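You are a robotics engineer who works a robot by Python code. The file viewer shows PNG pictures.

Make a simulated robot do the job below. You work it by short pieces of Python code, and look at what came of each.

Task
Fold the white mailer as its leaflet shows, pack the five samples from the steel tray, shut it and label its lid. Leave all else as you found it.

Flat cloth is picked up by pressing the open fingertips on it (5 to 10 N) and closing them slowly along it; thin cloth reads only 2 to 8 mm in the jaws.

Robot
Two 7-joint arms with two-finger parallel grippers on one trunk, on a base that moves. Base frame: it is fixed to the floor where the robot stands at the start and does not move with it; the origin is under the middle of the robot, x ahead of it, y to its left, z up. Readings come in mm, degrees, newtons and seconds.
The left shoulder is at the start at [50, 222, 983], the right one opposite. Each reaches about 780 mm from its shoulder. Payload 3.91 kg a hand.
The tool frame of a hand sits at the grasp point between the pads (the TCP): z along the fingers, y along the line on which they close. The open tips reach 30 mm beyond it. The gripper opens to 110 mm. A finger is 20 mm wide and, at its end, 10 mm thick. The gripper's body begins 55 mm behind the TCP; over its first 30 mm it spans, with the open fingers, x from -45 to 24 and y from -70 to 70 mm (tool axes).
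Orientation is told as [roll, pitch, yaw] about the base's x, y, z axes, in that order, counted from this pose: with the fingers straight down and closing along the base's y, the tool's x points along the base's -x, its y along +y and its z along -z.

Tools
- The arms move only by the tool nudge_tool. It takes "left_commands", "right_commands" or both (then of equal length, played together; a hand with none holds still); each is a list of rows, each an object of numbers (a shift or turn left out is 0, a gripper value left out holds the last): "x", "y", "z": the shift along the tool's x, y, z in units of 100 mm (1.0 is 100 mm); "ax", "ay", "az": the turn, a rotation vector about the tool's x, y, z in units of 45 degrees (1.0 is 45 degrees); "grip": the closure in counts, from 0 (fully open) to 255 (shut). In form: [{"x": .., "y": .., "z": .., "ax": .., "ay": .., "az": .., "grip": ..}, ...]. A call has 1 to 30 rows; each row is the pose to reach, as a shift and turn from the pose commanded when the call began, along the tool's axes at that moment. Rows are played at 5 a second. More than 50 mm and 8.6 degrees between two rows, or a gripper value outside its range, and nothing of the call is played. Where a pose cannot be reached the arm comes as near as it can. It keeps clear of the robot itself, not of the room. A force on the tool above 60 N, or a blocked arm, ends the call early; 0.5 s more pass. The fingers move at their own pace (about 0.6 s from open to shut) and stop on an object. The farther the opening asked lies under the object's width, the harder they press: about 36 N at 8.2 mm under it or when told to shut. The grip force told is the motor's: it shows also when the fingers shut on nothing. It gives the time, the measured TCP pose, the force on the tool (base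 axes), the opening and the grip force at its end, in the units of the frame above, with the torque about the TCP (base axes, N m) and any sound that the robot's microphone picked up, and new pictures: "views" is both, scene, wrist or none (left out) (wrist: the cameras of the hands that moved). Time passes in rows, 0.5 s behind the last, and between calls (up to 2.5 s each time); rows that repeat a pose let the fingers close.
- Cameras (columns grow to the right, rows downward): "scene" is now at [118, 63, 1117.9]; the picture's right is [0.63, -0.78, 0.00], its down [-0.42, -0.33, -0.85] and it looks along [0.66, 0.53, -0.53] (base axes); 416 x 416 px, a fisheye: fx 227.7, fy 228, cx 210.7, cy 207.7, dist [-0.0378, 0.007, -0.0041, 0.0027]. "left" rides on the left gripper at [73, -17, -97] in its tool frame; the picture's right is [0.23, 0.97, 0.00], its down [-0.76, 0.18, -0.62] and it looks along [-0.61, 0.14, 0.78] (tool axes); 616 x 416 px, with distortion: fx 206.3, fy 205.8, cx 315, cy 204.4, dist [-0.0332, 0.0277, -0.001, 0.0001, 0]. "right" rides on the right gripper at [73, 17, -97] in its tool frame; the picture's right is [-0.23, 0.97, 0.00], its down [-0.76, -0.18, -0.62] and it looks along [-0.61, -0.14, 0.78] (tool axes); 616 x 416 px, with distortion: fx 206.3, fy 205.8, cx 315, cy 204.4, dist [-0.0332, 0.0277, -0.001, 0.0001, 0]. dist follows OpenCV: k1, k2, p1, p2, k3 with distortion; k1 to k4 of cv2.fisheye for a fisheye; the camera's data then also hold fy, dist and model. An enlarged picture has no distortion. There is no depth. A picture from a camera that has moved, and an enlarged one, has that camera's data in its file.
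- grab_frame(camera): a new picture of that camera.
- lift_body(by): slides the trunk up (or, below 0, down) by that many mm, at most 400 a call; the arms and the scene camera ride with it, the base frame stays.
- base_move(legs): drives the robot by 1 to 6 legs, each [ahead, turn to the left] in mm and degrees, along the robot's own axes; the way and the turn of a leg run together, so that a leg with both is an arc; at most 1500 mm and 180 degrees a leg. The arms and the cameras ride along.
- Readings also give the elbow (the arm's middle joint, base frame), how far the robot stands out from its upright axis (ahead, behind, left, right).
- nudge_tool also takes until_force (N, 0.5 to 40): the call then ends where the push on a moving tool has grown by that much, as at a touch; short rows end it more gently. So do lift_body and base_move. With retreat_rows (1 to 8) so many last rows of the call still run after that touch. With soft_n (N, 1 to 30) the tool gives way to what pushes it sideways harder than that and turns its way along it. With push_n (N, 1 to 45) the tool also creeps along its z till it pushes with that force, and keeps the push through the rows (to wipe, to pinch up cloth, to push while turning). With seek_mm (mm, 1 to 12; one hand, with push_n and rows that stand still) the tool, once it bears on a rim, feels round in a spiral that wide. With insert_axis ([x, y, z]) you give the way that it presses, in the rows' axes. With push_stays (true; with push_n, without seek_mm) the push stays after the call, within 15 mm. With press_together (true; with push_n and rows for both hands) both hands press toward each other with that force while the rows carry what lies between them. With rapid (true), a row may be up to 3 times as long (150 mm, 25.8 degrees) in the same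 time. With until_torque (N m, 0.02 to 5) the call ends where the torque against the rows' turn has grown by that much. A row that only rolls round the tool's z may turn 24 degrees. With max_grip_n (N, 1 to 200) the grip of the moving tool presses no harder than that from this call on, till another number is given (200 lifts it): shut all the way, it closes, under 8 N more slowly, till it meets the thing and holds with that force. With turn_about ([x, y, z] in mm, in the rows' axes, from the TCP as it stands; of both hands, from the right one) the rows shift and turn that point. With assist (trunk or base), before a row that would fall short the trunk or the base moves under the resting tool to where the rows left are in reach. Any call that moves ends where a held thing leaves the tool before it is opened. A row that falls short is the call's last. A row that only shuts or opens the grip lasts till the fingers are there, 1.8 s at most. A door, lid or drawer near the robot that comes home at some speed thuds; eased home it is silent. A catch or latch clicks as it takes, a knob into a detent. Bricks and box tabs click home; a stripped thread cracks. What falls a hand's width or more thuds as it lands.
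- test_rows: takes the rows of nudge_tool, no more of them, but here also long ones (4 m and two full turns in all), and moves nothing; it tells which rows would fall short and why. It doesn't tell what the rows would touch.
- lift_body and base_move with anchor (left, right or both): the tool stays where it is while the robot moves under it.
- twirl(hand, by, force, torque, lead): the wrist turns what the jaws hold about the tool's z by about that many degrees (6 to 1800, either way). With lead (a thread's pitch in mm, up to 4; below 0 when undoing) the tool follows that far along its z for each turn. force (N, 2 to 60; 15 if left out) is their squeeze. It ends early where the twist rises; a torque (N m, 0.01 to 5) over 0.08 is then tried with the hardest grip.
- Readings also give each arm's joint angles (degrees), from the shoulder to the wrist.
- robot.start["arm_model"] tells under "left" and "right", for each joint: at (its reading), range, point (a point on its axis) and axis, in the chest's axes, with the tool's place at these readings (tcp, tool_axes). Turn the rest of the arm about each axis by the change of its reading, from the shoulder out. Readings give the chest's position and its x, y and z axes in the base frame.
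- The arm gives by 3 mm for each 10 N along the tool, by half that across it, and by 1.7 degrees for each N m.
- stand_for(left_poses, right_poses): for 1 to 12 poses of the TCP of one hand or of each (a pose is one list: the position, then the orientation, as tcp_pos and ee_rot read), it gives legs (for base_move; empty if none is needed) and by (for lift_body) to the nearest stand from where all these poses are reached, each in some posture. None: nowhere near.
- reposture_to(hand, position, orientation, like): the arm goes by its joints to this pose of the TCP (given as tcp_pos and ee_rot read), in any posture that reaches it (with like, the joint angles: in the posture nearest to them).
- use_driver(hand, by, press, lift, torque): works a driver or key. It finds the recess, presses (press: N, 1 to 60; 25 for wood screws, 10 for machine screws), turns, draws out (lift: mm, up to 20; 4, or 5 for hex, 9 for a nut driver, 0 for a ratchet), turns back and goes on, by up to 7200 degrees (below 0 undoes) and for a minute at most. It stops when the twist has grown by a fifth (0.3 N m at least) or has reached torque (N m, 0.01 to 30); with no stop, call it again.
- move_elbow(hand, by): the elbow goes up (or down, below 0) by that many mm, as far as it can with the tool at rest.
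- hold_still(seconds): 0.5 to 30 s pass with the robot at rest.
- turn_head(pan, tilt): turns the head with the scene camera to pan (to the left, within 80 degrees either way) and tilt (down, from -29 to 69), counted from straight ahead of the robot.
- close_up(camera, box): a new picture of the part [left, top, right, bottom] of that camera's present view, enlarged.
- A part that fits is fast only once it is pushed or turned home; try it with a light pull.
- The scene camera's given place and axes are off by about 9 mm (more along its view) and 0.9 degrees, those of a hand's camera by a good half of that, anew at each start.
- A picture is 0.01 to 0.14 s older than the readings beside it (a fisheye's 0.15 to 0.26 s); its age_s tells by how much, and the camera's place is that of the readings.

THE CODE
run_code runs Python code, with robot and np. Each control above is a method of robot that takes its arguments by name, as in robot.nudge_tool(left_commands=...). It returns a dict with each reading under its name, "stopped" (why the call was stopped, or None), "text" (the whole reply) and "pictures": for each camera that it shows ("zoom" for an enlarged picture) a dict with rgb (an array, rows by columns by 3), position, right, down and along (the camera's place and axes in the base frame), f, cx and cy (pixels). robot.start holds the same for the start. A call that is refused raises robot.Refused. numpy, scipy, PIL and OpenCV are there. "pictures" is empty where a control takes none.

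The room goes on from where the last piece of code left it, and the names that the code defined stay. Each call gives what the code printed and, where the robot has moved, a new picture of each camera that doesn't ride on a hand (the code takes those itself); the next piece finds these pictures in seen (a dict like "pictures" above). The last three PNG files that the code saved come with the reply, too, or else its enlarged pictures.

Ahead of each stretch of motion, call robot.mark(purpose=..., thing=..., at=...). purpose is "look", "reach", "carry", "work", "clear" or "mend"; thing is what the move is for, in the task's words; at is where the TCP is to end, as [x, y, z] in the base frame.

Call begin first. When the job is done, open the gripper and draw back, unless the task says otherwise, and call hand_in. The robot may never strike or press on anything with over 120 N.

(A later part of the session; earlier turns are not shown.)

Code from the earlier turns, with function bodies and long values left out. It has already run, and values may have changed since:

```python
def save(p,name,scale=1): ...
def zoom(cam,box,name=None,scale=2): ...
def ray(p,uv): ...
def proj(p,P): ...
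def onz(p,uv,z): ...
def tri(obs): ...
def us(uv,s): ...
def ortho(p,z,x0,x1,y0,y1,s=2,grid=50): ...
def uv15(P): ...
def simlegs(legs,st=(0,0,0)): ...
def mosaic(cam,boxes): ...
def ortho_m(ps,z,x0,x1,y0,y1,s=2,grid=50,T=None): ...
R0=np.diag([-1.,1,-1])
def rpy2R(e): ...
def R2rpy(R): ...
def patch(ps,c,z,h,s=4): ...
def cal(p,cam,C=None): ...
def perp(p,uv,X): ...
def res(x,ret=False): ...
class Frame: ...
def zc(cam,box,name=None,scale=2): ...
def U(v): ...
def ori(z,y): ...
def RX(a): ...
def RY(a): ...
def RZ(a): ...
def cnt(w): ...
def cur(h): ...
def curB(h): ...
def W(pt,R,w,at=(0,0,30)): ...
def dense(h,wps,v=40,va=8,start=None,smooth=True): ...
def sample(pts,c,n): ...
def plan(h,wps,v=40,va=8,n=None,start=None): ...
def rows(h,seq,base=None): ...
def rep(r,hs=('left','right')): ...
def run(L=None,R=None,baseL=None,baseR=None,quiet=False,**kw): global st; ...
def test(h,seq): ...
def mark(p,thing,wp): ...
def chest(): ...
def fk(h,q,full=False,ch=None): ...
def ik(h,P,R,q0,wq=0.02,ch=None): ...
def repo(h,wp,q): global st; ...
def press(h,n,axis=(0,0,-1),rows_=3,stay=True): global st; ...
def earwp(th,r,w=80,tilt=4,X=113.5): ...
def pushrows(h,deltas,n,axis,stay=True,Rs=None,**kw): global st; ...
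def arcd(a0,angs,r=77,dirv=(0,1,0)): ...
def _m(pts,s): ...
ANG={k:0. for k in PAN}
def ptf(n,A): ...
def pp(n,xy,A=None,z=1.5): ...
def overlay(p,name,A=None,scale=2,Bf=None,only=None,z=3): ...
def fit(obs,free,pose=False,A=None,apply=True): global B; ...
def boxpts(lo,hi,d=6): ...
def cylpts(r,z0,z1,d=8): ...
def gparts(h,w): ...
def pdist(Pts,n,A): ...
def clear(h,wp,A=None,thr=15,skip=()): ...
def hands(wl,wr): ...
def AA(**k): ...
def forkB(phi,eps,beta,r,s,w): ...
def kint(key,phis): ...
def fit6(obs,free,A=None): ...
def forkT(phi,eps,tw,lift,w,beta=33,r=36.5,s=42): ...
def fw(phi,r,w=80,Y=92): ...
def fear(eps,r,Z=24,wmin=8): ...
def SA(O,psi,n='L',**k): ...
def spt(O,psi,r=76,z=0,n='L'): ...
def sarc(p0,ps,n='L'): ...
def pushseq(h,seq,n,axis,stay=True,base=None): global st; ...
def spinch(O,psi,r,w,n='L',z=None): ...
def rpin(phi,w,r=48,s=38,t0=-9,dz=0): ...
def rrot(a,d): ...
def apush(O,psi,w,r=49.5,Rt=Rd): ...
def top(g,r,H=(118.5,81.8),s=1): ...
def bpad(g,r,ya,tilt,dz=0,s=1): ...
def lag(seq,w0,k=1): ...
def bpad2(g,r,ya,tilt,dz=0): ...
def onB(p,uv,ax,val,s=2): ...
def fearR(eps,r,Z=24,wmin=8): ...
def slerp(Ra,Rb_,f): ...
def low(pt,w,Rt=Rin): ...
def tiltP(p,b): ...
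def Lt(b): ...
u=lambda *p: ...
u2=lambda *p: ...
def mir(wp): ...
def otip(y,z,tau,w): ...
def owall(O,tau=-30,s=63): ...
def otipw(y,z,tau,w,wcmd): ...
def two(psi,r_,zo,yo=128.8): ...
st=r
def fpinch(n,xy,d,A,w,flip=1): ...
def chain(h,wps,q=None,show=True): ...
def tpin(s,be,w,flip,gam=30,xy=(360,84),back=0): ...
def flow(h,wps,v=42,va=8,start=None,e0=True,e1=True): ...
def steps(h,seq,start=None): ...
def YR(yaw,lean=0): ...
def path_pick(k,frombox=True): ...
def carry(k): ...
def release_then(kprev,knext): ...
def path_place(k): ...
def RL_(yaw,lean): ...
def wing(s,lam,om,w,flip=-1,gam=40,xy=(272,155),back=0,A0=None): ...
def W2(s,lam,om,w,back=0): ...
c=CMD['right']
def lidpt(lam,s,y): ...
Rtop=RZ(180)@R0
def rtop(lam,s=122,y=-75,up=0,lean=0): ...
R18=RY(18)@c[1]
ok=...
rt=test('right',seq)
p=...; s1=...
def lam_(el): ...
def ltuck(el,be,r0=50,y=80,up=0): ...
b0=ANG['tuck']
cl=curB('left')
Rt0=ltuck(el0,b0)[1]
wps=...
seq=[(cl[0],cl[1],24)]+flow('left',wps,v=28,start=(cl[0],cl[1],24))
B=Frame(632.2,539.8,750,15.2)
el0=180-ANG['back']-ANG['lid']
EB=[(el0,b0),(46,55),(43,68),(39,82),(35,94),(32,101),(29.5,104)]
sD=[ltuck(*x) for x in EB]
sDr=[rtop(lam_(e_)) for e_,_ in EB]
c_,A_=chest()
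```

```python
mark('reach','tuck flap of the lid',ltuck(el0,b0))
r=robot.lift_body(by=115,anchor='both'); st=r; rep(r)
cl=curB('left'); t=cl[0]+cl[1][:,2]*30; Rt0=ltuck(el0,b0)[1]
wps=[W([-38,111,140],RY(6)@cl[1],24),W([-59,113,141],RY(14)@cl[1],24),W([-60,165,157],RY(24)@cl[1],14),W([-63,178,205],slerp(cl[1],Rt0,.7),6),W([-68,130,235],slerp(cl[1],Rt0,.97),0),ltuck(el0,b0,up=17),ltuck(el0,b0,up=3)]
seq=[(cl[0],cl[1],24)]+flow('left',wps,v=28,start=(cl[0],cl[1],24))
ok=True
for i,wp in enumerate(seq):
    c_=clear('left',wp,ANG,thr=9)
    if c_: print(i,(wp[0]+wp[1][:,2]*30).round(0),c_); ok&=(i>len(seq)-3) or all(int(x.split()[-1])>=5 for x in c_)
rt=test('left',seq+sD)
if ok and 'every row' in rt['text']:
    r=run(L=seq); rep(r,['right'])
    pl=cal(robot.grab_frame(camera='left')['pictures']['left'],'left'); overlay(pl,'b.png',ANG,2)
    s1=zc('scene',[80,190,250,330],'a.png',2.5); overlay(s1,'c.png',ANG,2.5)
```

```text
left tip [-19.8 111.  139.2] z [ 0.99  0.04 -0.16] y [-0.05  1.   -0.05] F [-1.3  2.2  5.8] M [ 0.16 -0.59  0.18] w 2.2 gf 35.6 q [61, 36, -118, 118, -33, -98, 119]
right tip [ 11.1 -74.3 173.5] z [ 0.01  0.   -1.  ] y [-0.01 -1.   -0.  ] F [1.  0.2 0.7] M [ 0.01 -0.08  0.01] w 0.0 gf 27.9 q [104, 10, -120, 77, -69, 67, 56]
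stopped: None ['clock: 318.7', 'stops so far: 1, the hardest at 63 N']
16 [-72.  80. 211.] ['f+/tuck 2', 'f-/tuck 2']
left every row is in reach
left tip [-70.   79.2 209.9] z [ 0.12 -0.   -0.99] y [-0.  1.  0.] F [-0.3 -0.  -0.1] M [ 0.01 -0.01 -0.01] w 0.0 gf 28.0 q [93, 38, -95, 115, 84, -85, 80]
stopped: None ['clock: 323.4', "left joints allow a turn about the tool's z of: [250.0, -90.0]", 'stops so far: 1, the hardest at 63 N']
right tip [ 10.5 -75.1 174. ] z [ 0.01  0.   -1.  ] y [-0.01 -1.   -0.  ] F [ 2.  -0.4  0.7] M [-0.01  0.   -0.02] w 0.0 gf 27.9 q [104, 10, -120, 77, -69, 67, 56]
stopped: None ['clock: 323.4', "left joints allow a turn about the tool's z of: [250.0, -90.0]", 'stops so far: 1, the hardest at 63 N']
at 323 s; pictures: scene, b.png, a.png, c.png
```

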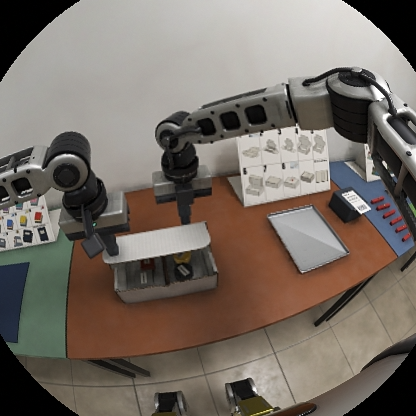

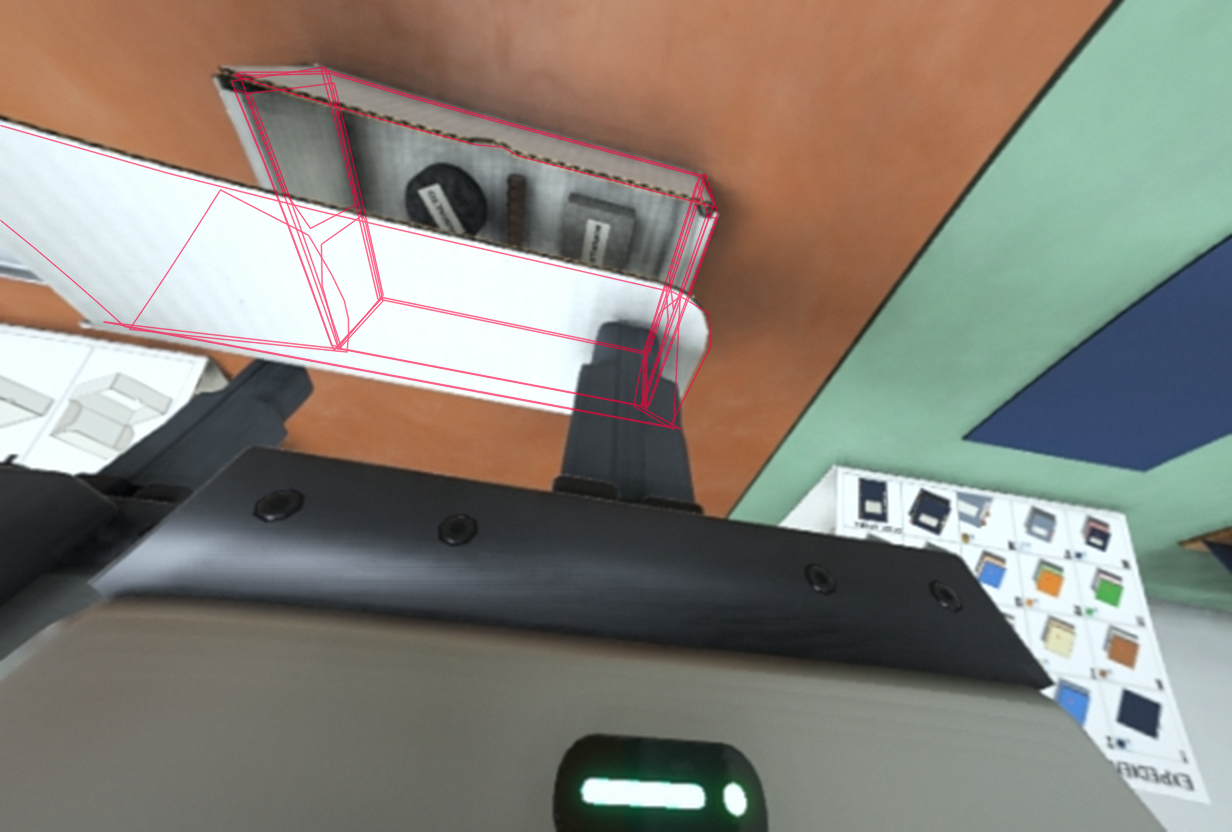

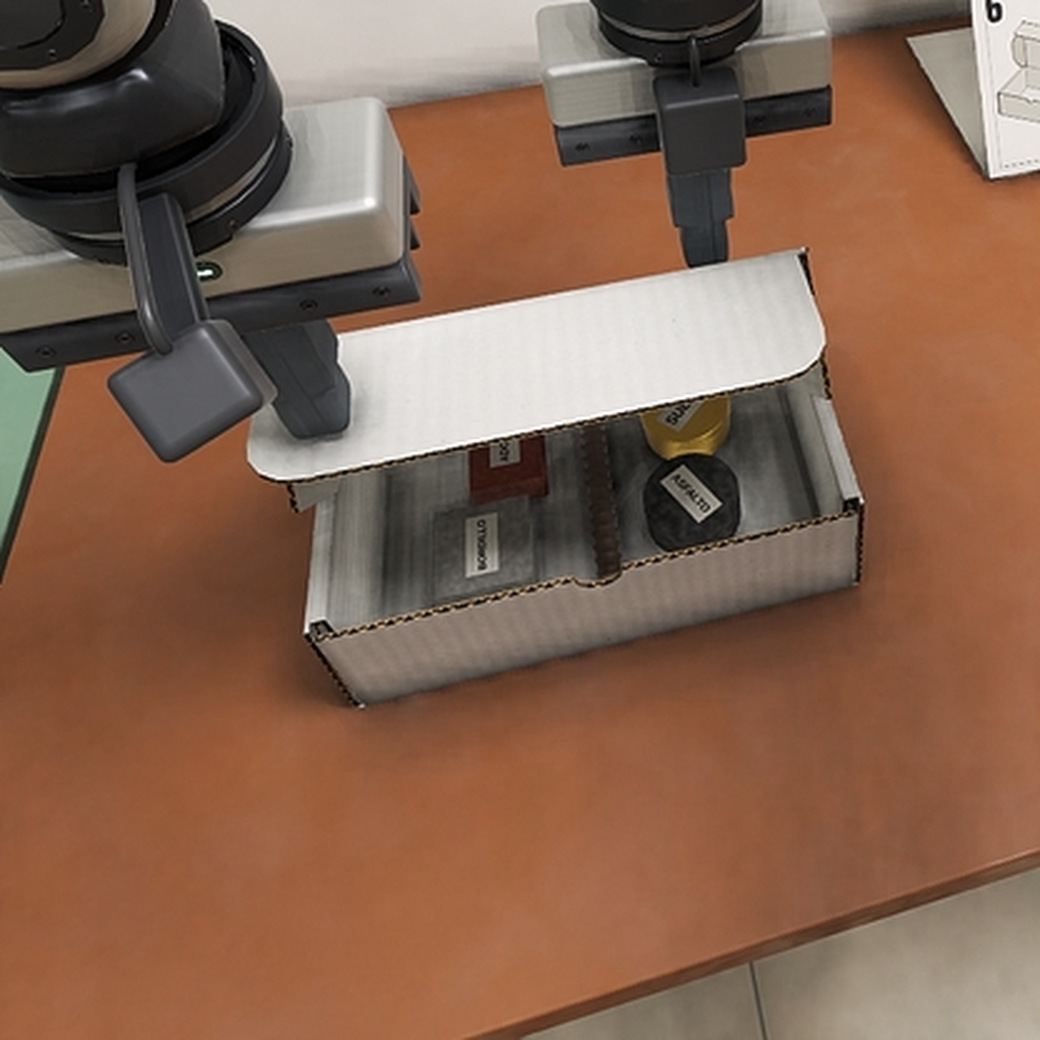

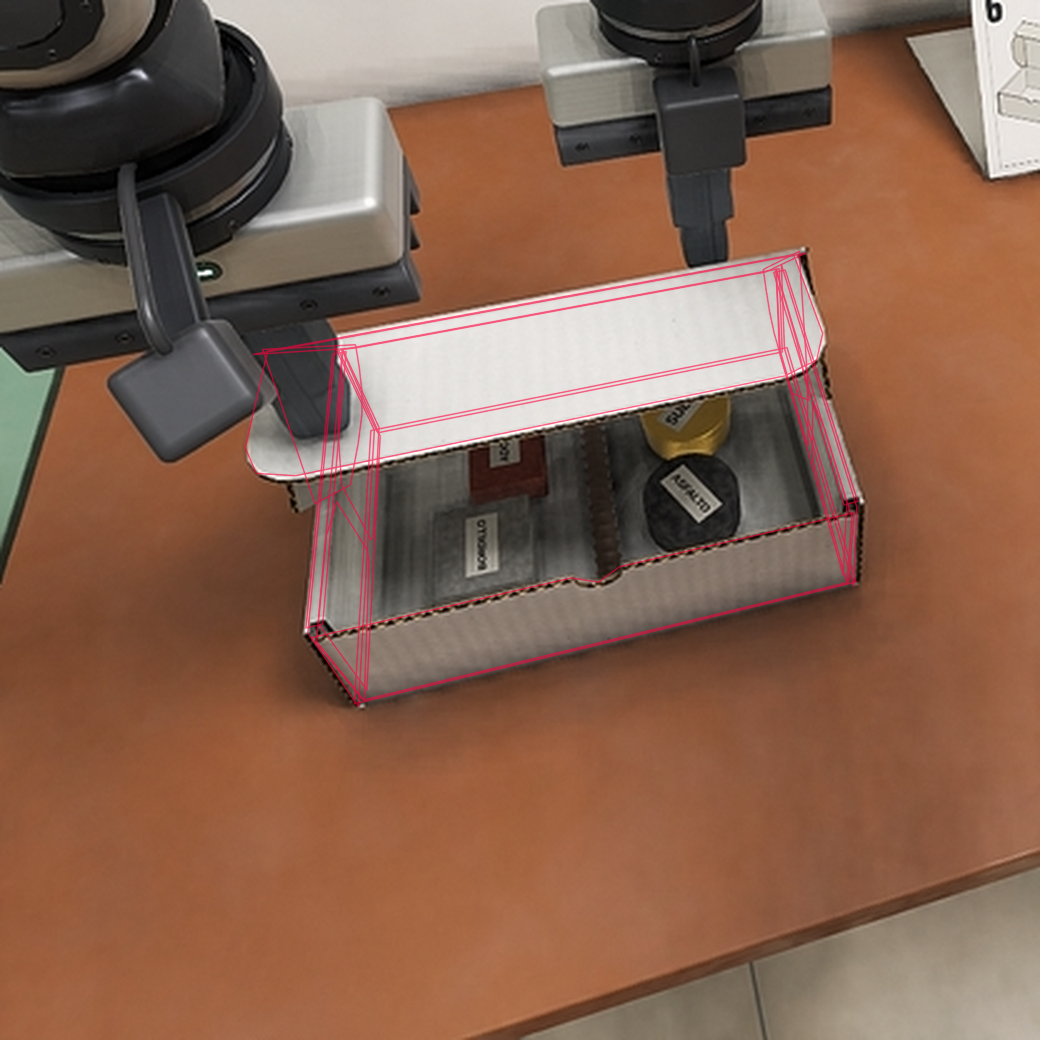

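```python
E=np.array(EB); ti=np.linspace(0,len(E)-1,15); EBi=np.c_[np.interp(ti,range(len(E)),E[:,0]),np.interp(ti,range(len(E)),E[:,1])]
sD=[ltuck(*x) for x in EBi]; sDr=[rtop(lam_(e_)) for e_,_ in EBi]
print(steps('left',sD),steps('right',sDr),(sDr[0][0]+[0,0,-30]).round(1))
mark('work','shut the lid, tuck flap inside the front wall',sDr[-1])
r=run(L=sD,R=sDr)
A_=AA(lid=lam_(29.5),tuck=104)
pl=cal(robot.grab_frame(camera='left')['pictures']['left'],'left'); save(pl,'b.png',2)
s1=zc('scene',[100,210,240,330],'a.png',2.5); overlay(s1,'c.png',A_,2.5)
```

```text
(np.float64(11.9), np.float64(7.7)) (np.float64(3.7), np.float64(0.5)) [  9.4 -75.  172.3]
left tip [-76.2  80.9 111.8] z [ 0.7  -0.   -0.71] y [-0.  1. -0.] F [-1.8  0.8  2.1] M [-0.01 -0.03 -0.01] w 0.0 gf 28.0 q [78, 34, -118, 130, 16, -89, 115]
right tip [-16.9 -73.2 140.3] z [-0.01 -0.   -1.  ] y [ 0. -1.  0.] F [-0.2 -0.1  0.9] M [ 0.01 -0.01 -0.05] w 0.0 gf 27.9 q [102, 11, -122, 83, -72, 63, 62]
stopped: None ['clock: 326.8', "left joints allow a turn about the tool's z of: [320.0, -140.0]", "right joints allow a turn about the tool's z of: [120.0, -230.0]", 'stops so far: 1, the hardest at 63 N']
at 327 s; pictures: scene, b.png, a.png, c.png
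```

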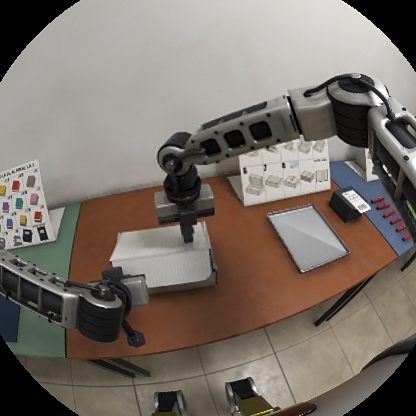

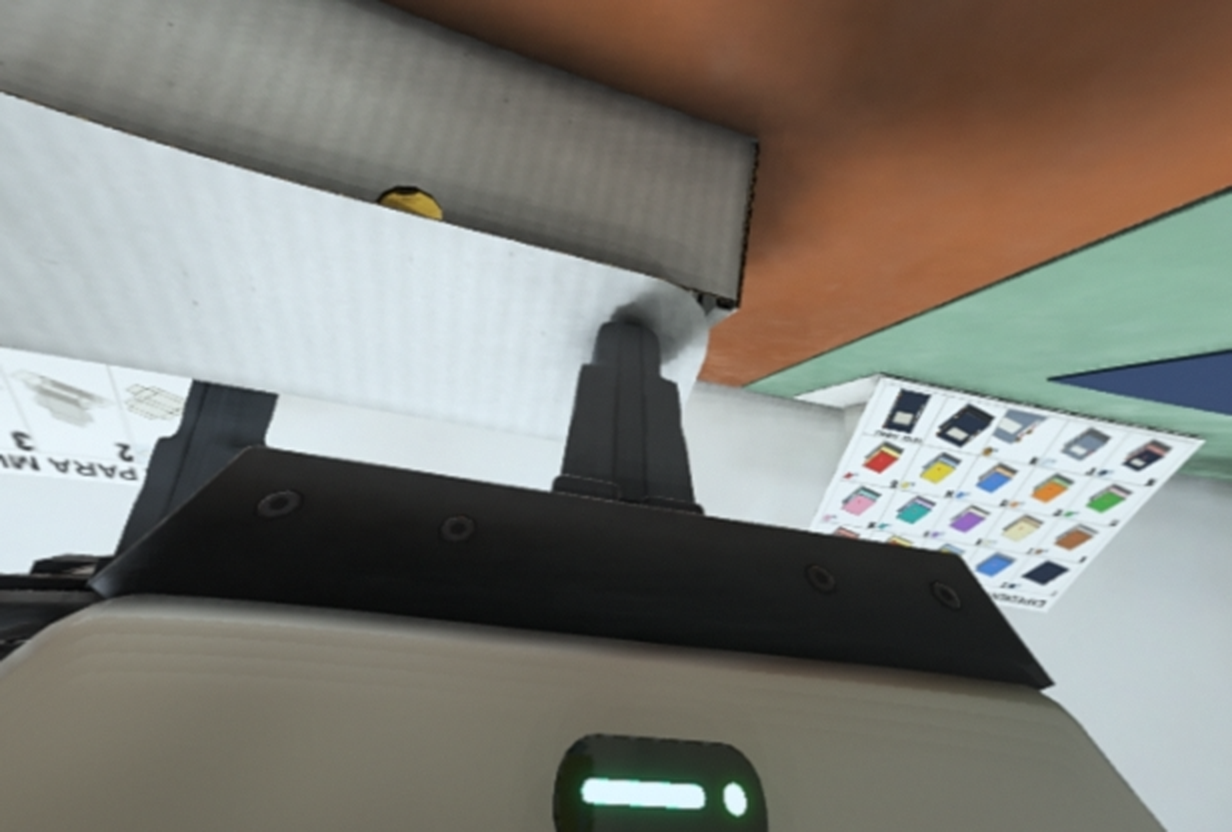

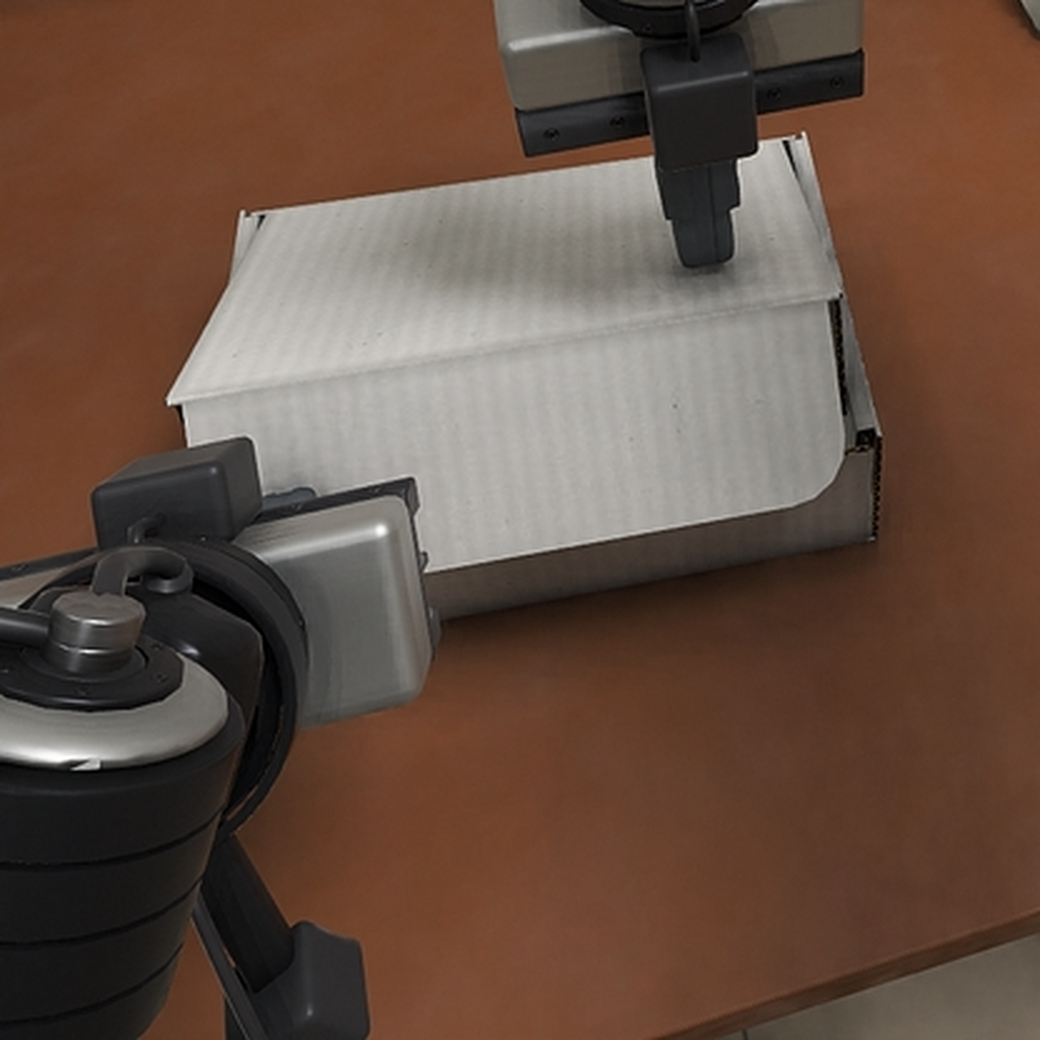

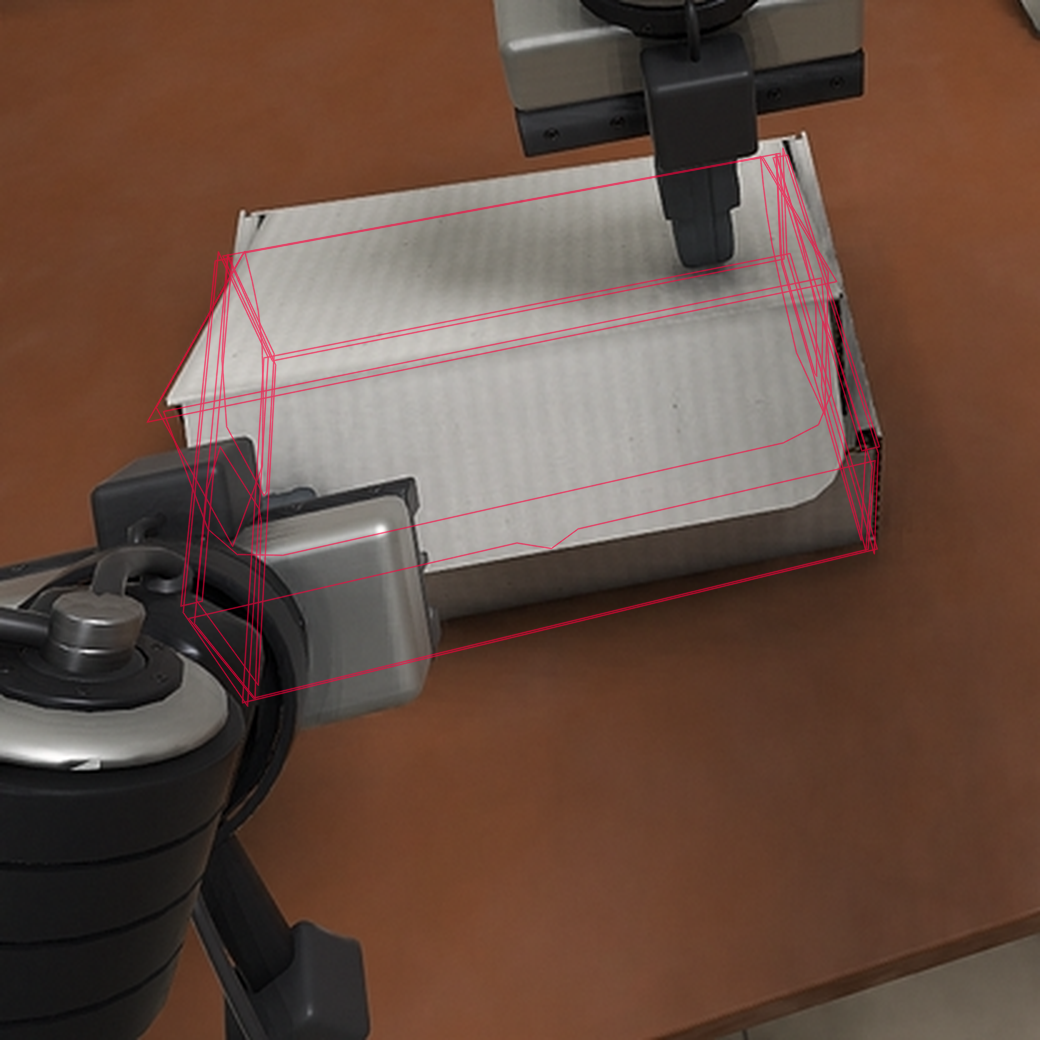

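```python
p=cal(robot.grab_frame(camera='right')['pictures']['right'],'right'); save(p,'a.png',2)
ANG.update(lid=65,tuck=85)
fit([(s1,'front',(-159,-123),1.5,u(874,450)),(s1,'front',(-82.5,-123),0,u(872,540)),(s1,'back',(159,123),1.5,u(247,213)),(s1,'back',(159,-123),1.5,u(798,135)),
 (s1,'lid',(317.5,115),0,u(167,401)),(s1,'lid',(317.5,-115),0,u(842,294)),(s1,'tuck',(389,-90),0,u(792,508)),(s1,'tuck',(370,-110),0,u(845,455)),
 (pl,'front',(-82.5,123),0,u2(752,139)),(pl,'front',(-159,123),0,u2(733,299)),(pl,'front',(-148.5,0),0,u2(408,186)),(pl,'tuck',(389,90),0,u2(655,279))],['front','lid','tuck'],pose=True)
el=180-ANG['back']-ANG['lid']; print('elev',el,'tuck tip',pp('tuck',(389,0),z=0).round(1),'crease',pp('tuck',(317.5,0)).round(1)); rep(st)
overlay(s1,'c.png',ANG,2.5); overlay(pl,'b.png',ANG,2)
```

```text
{'front': 85.9, 'lid': 65.8, 'tuck': 74.1} pose [646.38 537.45] 11.99 res [0.1 1.5 1.9 1.2 1.4 0.9 2.5 3.2 1.  0.5 1.5 4. ]
elev 23.94961825978585 tuck tip [-110.7    0.    89.4] crease [-63.8   0.  143.3]
left tip [-94.   81.8 111.8] z [ 0.7   0.04 -0.71] y [-0.06  1.   -0.  ] F [-1.8  0.7  2.1] M [-0.01 -0.03 -0.01] w 0.0 gf 28.0 q [78, 34, -118, 130, 16, -89, 115]
right tip [-26.2 -68.7 140.3] z [-0.01 -0.   -1.  ] y [ 0.06 -1.    0.  ] F [-0.2 -0.2  0.9] M [ 0.01 -0.01 -0.05] w 0.0 gf 27.9 q [102, 11, -122, 83, -72, 63, 62]
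stopped: None ['clock: 326.8', "left joints allow a turn about the tool's z of: [320.0, -140.0]", "right joints allow a turn about the tool's z of: [120.0, -230.0]", 'stops so far: 1, the hardest at 63 N']
at 327 s; pictures: a.png, c.png, b.png
```

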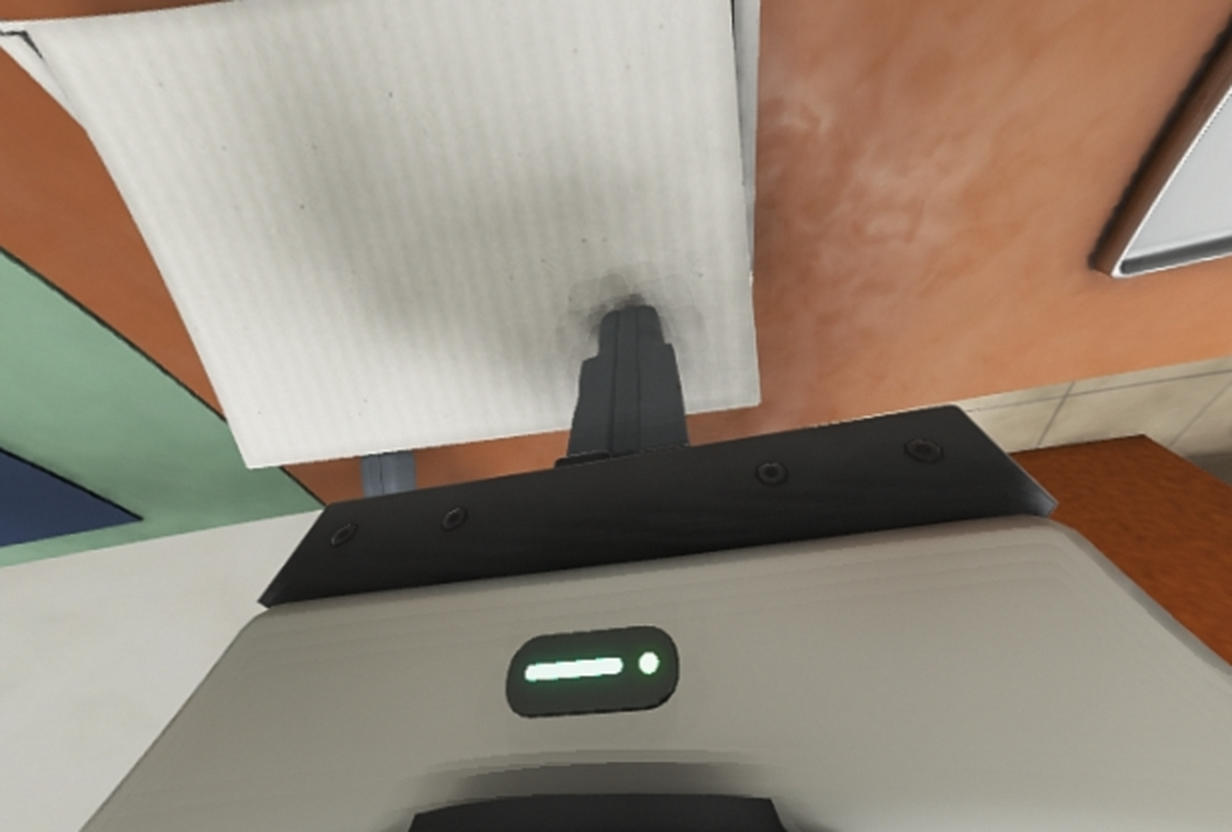

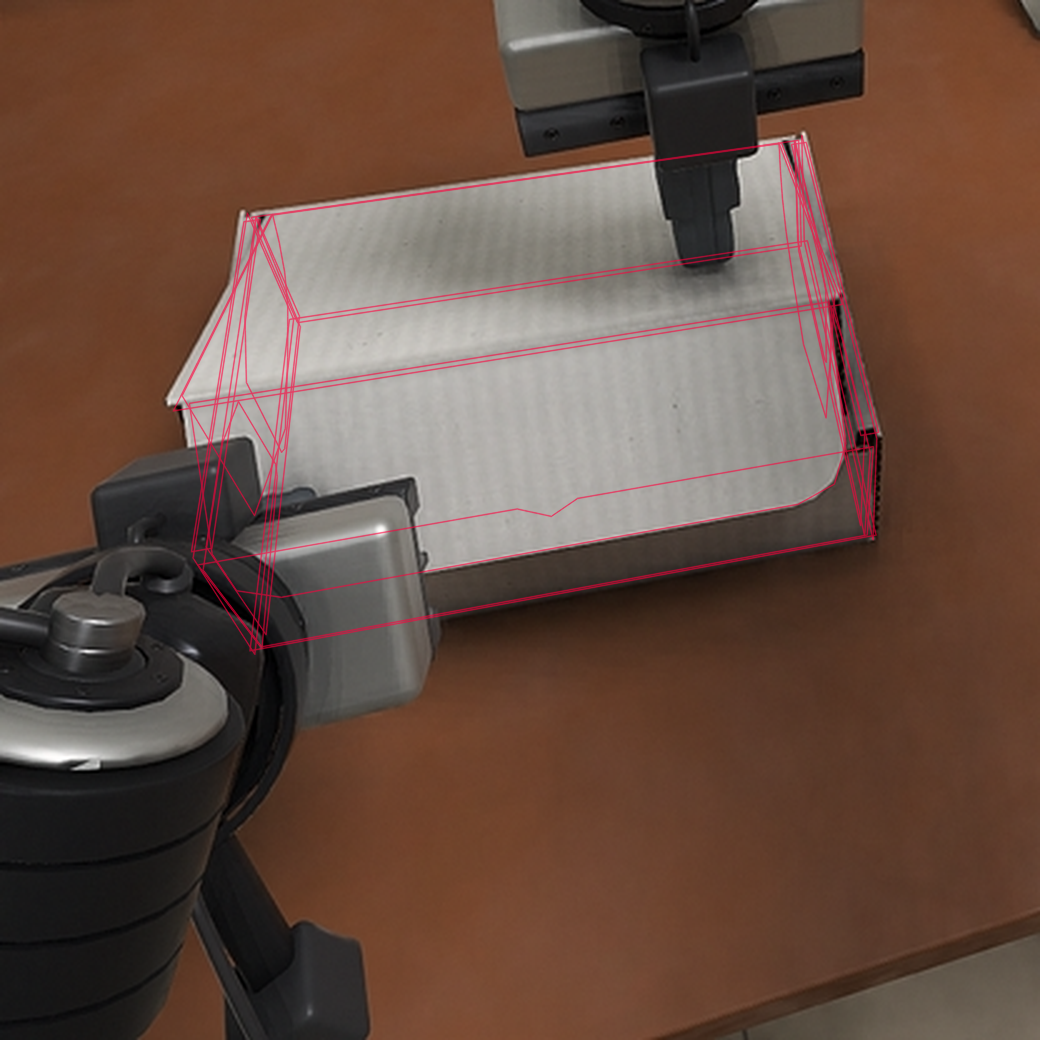

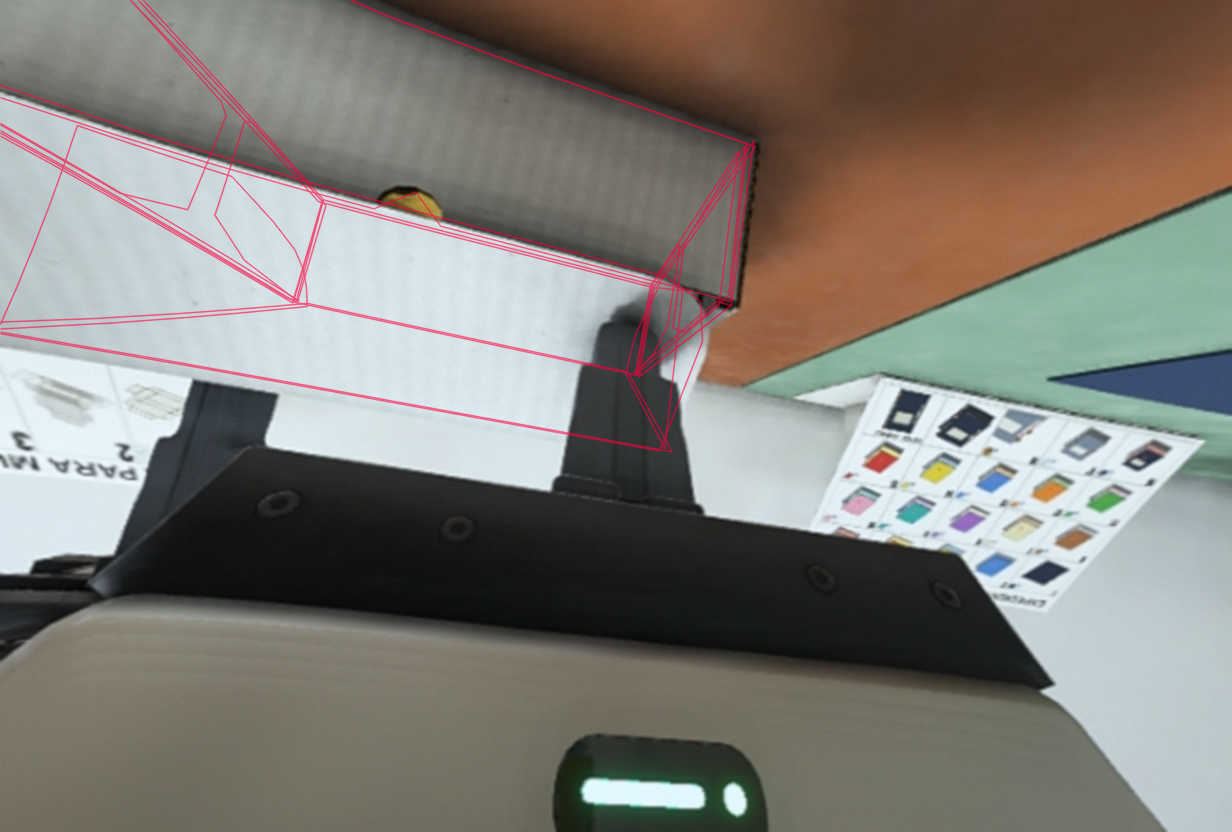

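```python
def rstop(y,lean=25,gap=0.5,w=104): return W([83+gap,y,80],RY(-lean)@Rtop,w,(-10,0,6))
cr=curB('right')
for y in (25,10,0):
    e=rstop(y); wps=[W([10,-55,150],slerp(cr[1],e[1],.3),30),W([85,y-10,122],slerp(cr[1],e[1],.9),90),W([110,y,80],e[1],104),(e[0]+[5,0,0],e[1],104),e]
    seq=flow('right',wps,v=30,start=(cr[0],cr[1],0)); print(y,len(seq),steps('right',seq)); test('right',seq)
    print(sorted(set(x for wp in seq[:-2] for x in clear('right',wp,ANG,thr=8))),clear('right',e,AA(lid=lam_(30)),thr=15))
```

```text
25 10 (np.float64(27.4), np.float64(5.1))
right every row is in reach
[] ['f+/back 1', 'f+/lid 2', 'f-/back 1', 'f-/lid 2']
10 10 (np.float64(25.7), np.float64(4.9))
right every row is in reach
[] ['f+/back 1', 'f+/lid 2', 'f-/back 1', 'f-/lid 2']
0 10 (np.float64(24.7), np.float64(4.8))
right every row is in reach
[] ['f+/back 1', 'f+/lid 2', 'f-/back 1', 'f-/lid 2']
at 327 s; pictures: scene
```

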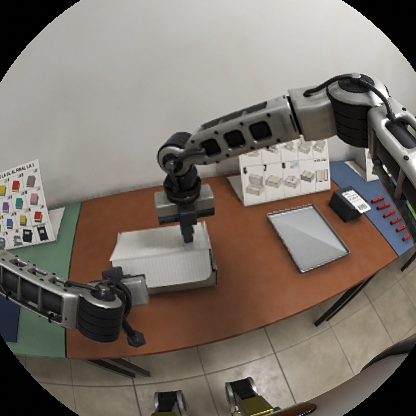

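```python
e=rstop(32); wps=[W([10,-55,150],slerp(cr[1],e[1],.3),30),W([85,22,122],slerp(cr[1],e[1],.9),90),W([110,32,80],e[1],104),(e[0]+[5,0,0],e[1],104),e]
seq=flow('right',wps,v=30,start=(cr[0],cr[1],0)); rt=test('right',seq)
def ltuck(el,be,r0=43.6,y=81,up=0,lean=45):
    A=AA(lid=lam_(el),tuck=be); g=be-el; x=7*np.clip((lean-g)/10,-1,1)
    return W(pp('tuck',(317.5+r0+x,y),A,z=-up),RY(-lean)@R0,0,(x,0,30))
w0=ltuck(24,74); print((w0[0]+w0[1][:,2]*30).round(1))
if 'every row' in rt['text']:
    mark('mend','hold the mailer from behind',e); r=run(R=seq)
    EB=[(25.5,78,45),(27,83,44),(28.5,88,43),(29.5,93,42),(30,98,41),(29.7,102,40),(29.3,104,40)]
    sD=[ltuck(a_,b_,lean=c_) for a_,b_,c_ in EB]
    mark('mend','tuck flap inside the front wall',sD[-1]); r=run(L=sD); rep(r,['right'])
    A_=AA(lid=lam_(29.3),tuck=104)
    pl=cal(robot.grab_frame(camera='left')['pictures']['left'],'left'); save(pl,'b.png',2)
    s1=zc('scene',[100,210,240,330],'a.png',2.5); overlay(s1,'c.png',A_,2.5)
```

```text
right every row is in reach
[-93.1  81.  111.2]
right tip [103.9  32.1  64.3] z [ 0.43  0.   -0.9 ] y [-0.01 -1.   -0.  ] F [3.  1.2 1.5] M [ 0.03 -0.04 -0.1 ] w 103.9 gf 0.1 q [81, -14, -121, 40, -98, 52, 67]
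stopped: None ['clock: 329.4', "right joints allow a turn about the tool's z of: [100.0, -240.0]", 'stops so far: 1, the hardest at 63 N']
left tip [-74.6  81.8 118.5] z [ 0.64 -0.   -0.76] y [ 0.  1. -0.] F [-5.6  2.3  2.6] M [0.03 0.   0.05] w 0.0 gf 28.0 q [82, 36, -116, 128, 24, -79, 108]
stopped: None ['clock: 331.2', "left joints allow a turn about the tool's z of: [310.0, -150.0]", 'stops so far: 1, the hardest at 63 N']
right tip [103.8  32.1  64.3] z [ 0.43 -0.   -0.9 ] y [-0.01 -1.   -0.  ] F [ 2.8 -0.1  1.2] M [ 0.06 -0.07 -0.15] w 103.9 gf 0.1 q [81, -14, -121, 40, -98, 52, 67]
stopped: None ['clock: 331.2', "left joints allow a turn about the tool's z of: [310.0, -150.0]", 'stops so far: 1, the hardest at 63 N']
at 331 s; pictures: scene, b.png, a.png, c.png
```

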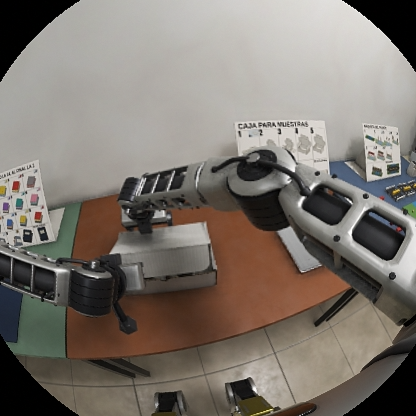

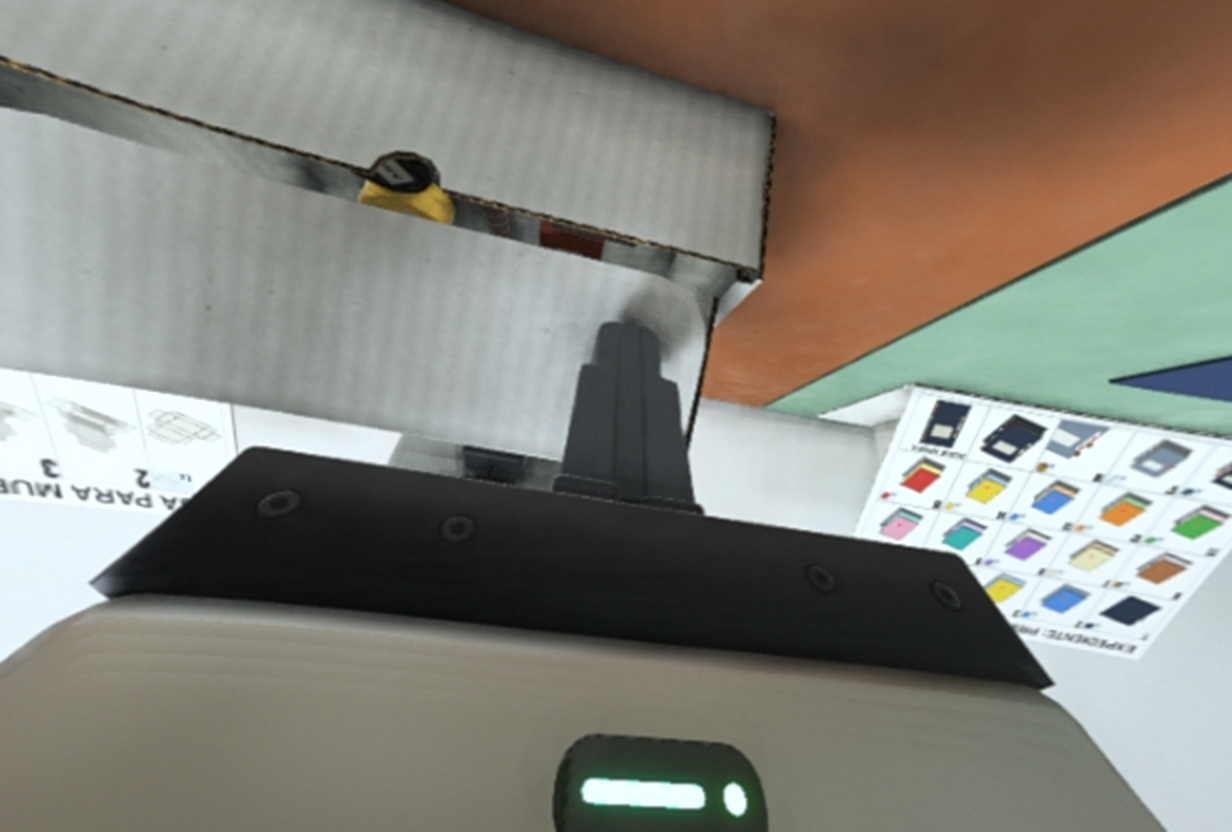

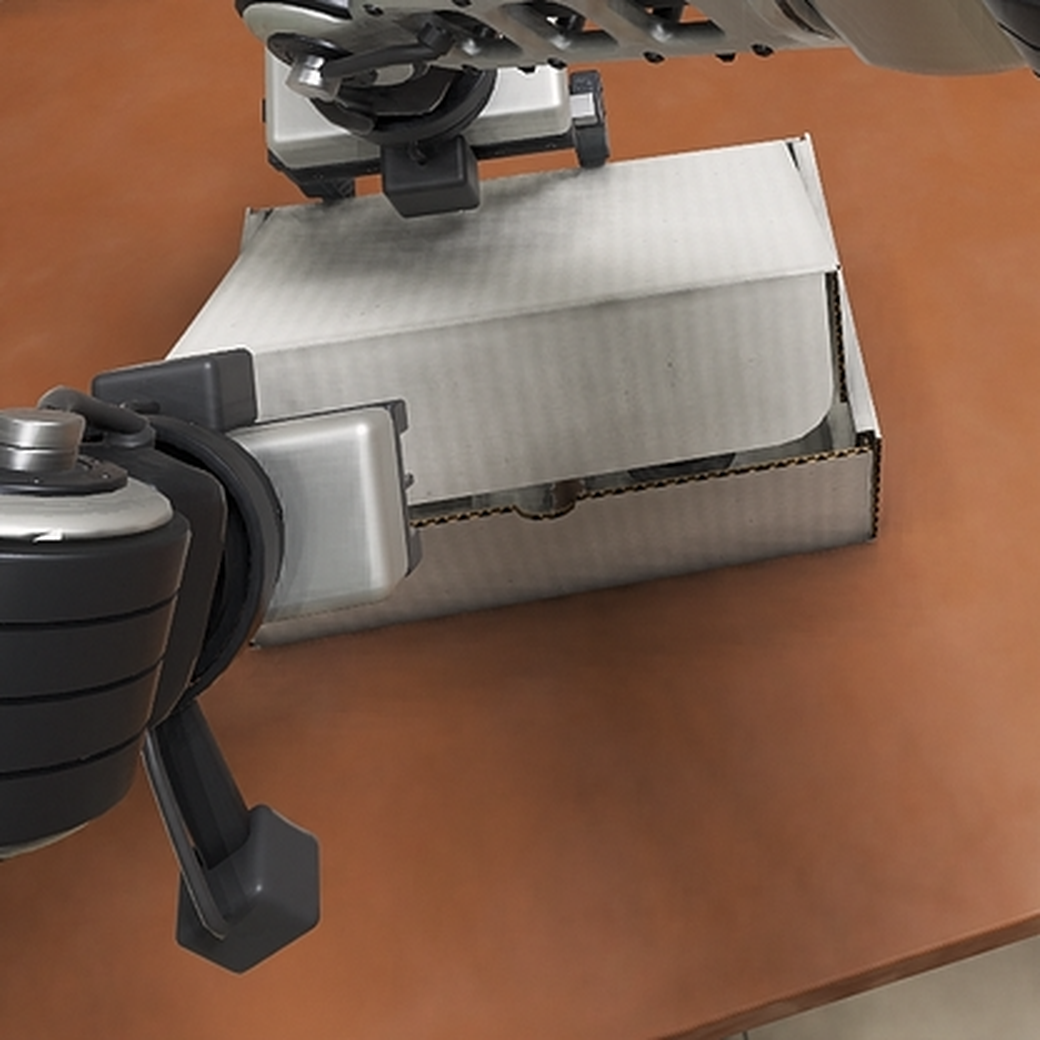

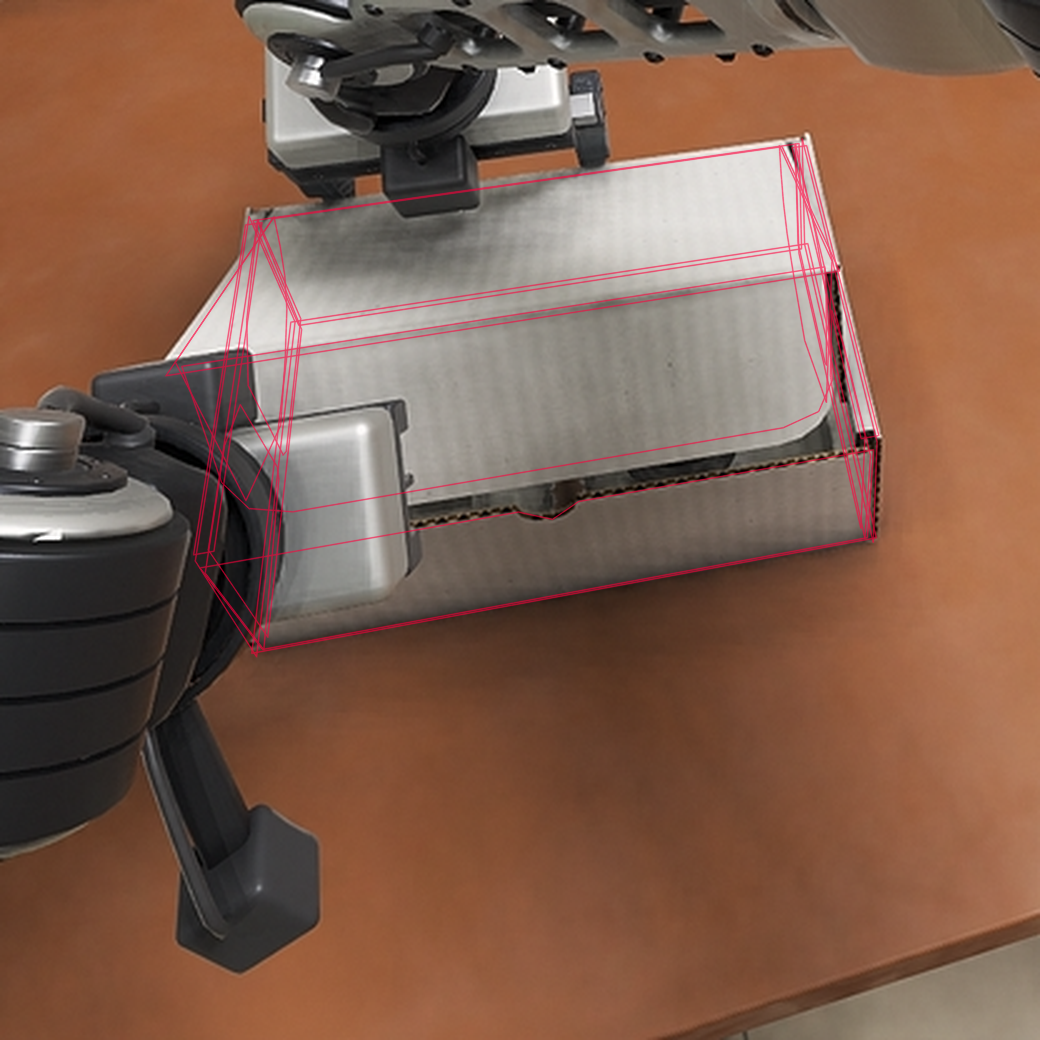

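```python
ANG.update(lid=lam_(29),tuck=98)
obs=[(s1,'front',(-159,-123),1.5,u(873,451)),(s1,'front',(-82.5,-123),0,u(872,540)),(s1,'front',(-82.5,123),0,u(256,645)),(s1,'back',(159,123),1.5,u(252,210)),(s1,'back',(159,-123),1.5,u(801,136)),
 (s1,'lid',(317.5,-115),0,u(839,266)),(s1,'tuck',(389,-90),0,u(782,444)),(pl,'front',(-82.5,123),0,u2(768,112)),(pl,'front',(-159,123),0,u2(755,270)),(pl,'tuck',(389,90),0,u2(672,278)),(s1,'front',(-148.5,0),1.5,u(547,517))]
fit(obs,['front','lid','tuck'],pose=True)
el=180-ANG['back']-ANG['lid']; print('elev',el,'tuck tip',pp('tuck',(389,0),z=0).round(1),'front inner top',pp('front',(-159,50),z=3).round(1)); rep(st)
# edge lines from two cameras: planes through each camera and the edge
def edge_xz(cams):
    A=[];b=[]
    for p_,uv1,uv2,s in cams:
        o=B.inv(p_['position']); d=B.R.T@ray(p_,us([uv1,uv2],s)).T
        for k in range(2): n=np.array([-d[2,k],d[0,k]]); n/=np.linalg.norm(n); A.append(n); b.append(n@o[[0,2]])
    return np.linalg.lstsq(np.array(A),np.array(b),rcond=None)[0].round(1)
print('tuck edge',edge_xz([(s1,(420,502),(760,448),2.5),(pl,(450,223),(620,262),2)]),'front top',edge_xz([(s1,(420,522),(760,466),2.5),(pl,(450,198),(680,252),2)]))
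```

```text
{'front': 86.4, 'lid': 60.8, 'tuck': 97.7} pose [649.26 537.83] 11.17 res [1.3 2.8 1.2 2.2 1.4 1.4 0.7 0.7 2.  2.  1.1]
elev 28.891580411314017 tuck tip [-85.    0.   89.5] front inner top [-84.8  50.   78.9]
left tip [-78.6  80.9 118.5] z [ 0.64  0.01 -0.76] y [-0.01  1.   -0.  ] F [-5.7  2.2  2.6] M [0.03 0.   0.05] w 0.0 gf 28.0 q [82, 36, -116, 128, 24, -79, 108]
right tip [100.5  33.7  64.3] z [ 0.43  0.01 -0.9 ] y [ 0.01 -1.   -0.  ] F [ 2.8 -0.1  1.2] M [ 0.06 -0.07 -0.15] w 103.9 gf 0.1 q [81, -14, -121, 40, -98, 52, 67]
stopped: None ['clock: 331.2', "left joints allow a turn about the tool's z of: [310.0, -150.0]", 'stops so far: 1, the hardest at 63 N']
tuck edge [-84.5  89.2] front top [-88.1  82.2]
at 331 s; pictures: none, as the robot has not moved
```

```python
base=ltuck(28.9,97.7,lean=40); print((base[0]+base[1][:,2]*30).round(1))
EB=[(28.9,101,40),(28.5,103.5,40),(27,104,39),(25,104,38),(23,103,37),(21,101.5,36),(19.3,100,36)]
sD=[ltuck(a_,b_,lean=c_) for a_,b_,c_ in EB]
print(clear('left',sD[-1],AA(lid=lam_(19.3),tuck=100),thr=8,skip=('tuck',)))
mark('work','tuck flap inside the front wall',sD[-1]); r=run(L=sD,baseL=base[:2]); rep(r,['right'])
pl=cal(robot.grab_frame(camera='left')['pictures']['left'],'left'); save(pl,'b.png',1.5)
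s1=zc('scene',[100,210,240,330],'a.png',2.5); overlay(s1,'c.png',AA(lid=lam_(19.3),tuck=100),2.5)
```

```text
[-77.7  81.  117.5]
['f+/front 7', 'f-/front 7']
left tip [-82.1  79.7  91.9] z [ 0.59  0.   -0.81] y [-0.01  1.   -0.  ] F [-2.   1.1  2.7] M [-0.01 -0.01  0.04] w 0.0 gf 28.1 q [80, 35, -117, 124, 26, -76, 107]
stopped: None ['clock: 332.9', "left joints allow a turn about the tool's z of: [310.0, -150.0]", 'stops so far: 1, the hardest at 63 N']
right tip [100.4  33.7  64.3] z [ 0.43  0.01 -0.9 ] y [ 0.01 -1.   -0.  ] F [3.  0.7 2. ] M [ 0.05 -0.03 -0.14] w 103.9 gf 0.0 q [81, -14, -121, 40, -98, 52, 67]
stopped: None ['clock: 332.9', "left joints allow a turn about the tool's z of: [310.0, -150.0]", 'stops so far: 1, the hardest at 63 N']
at 333 s; pictures: scene, b.png, a.png, c.png
```

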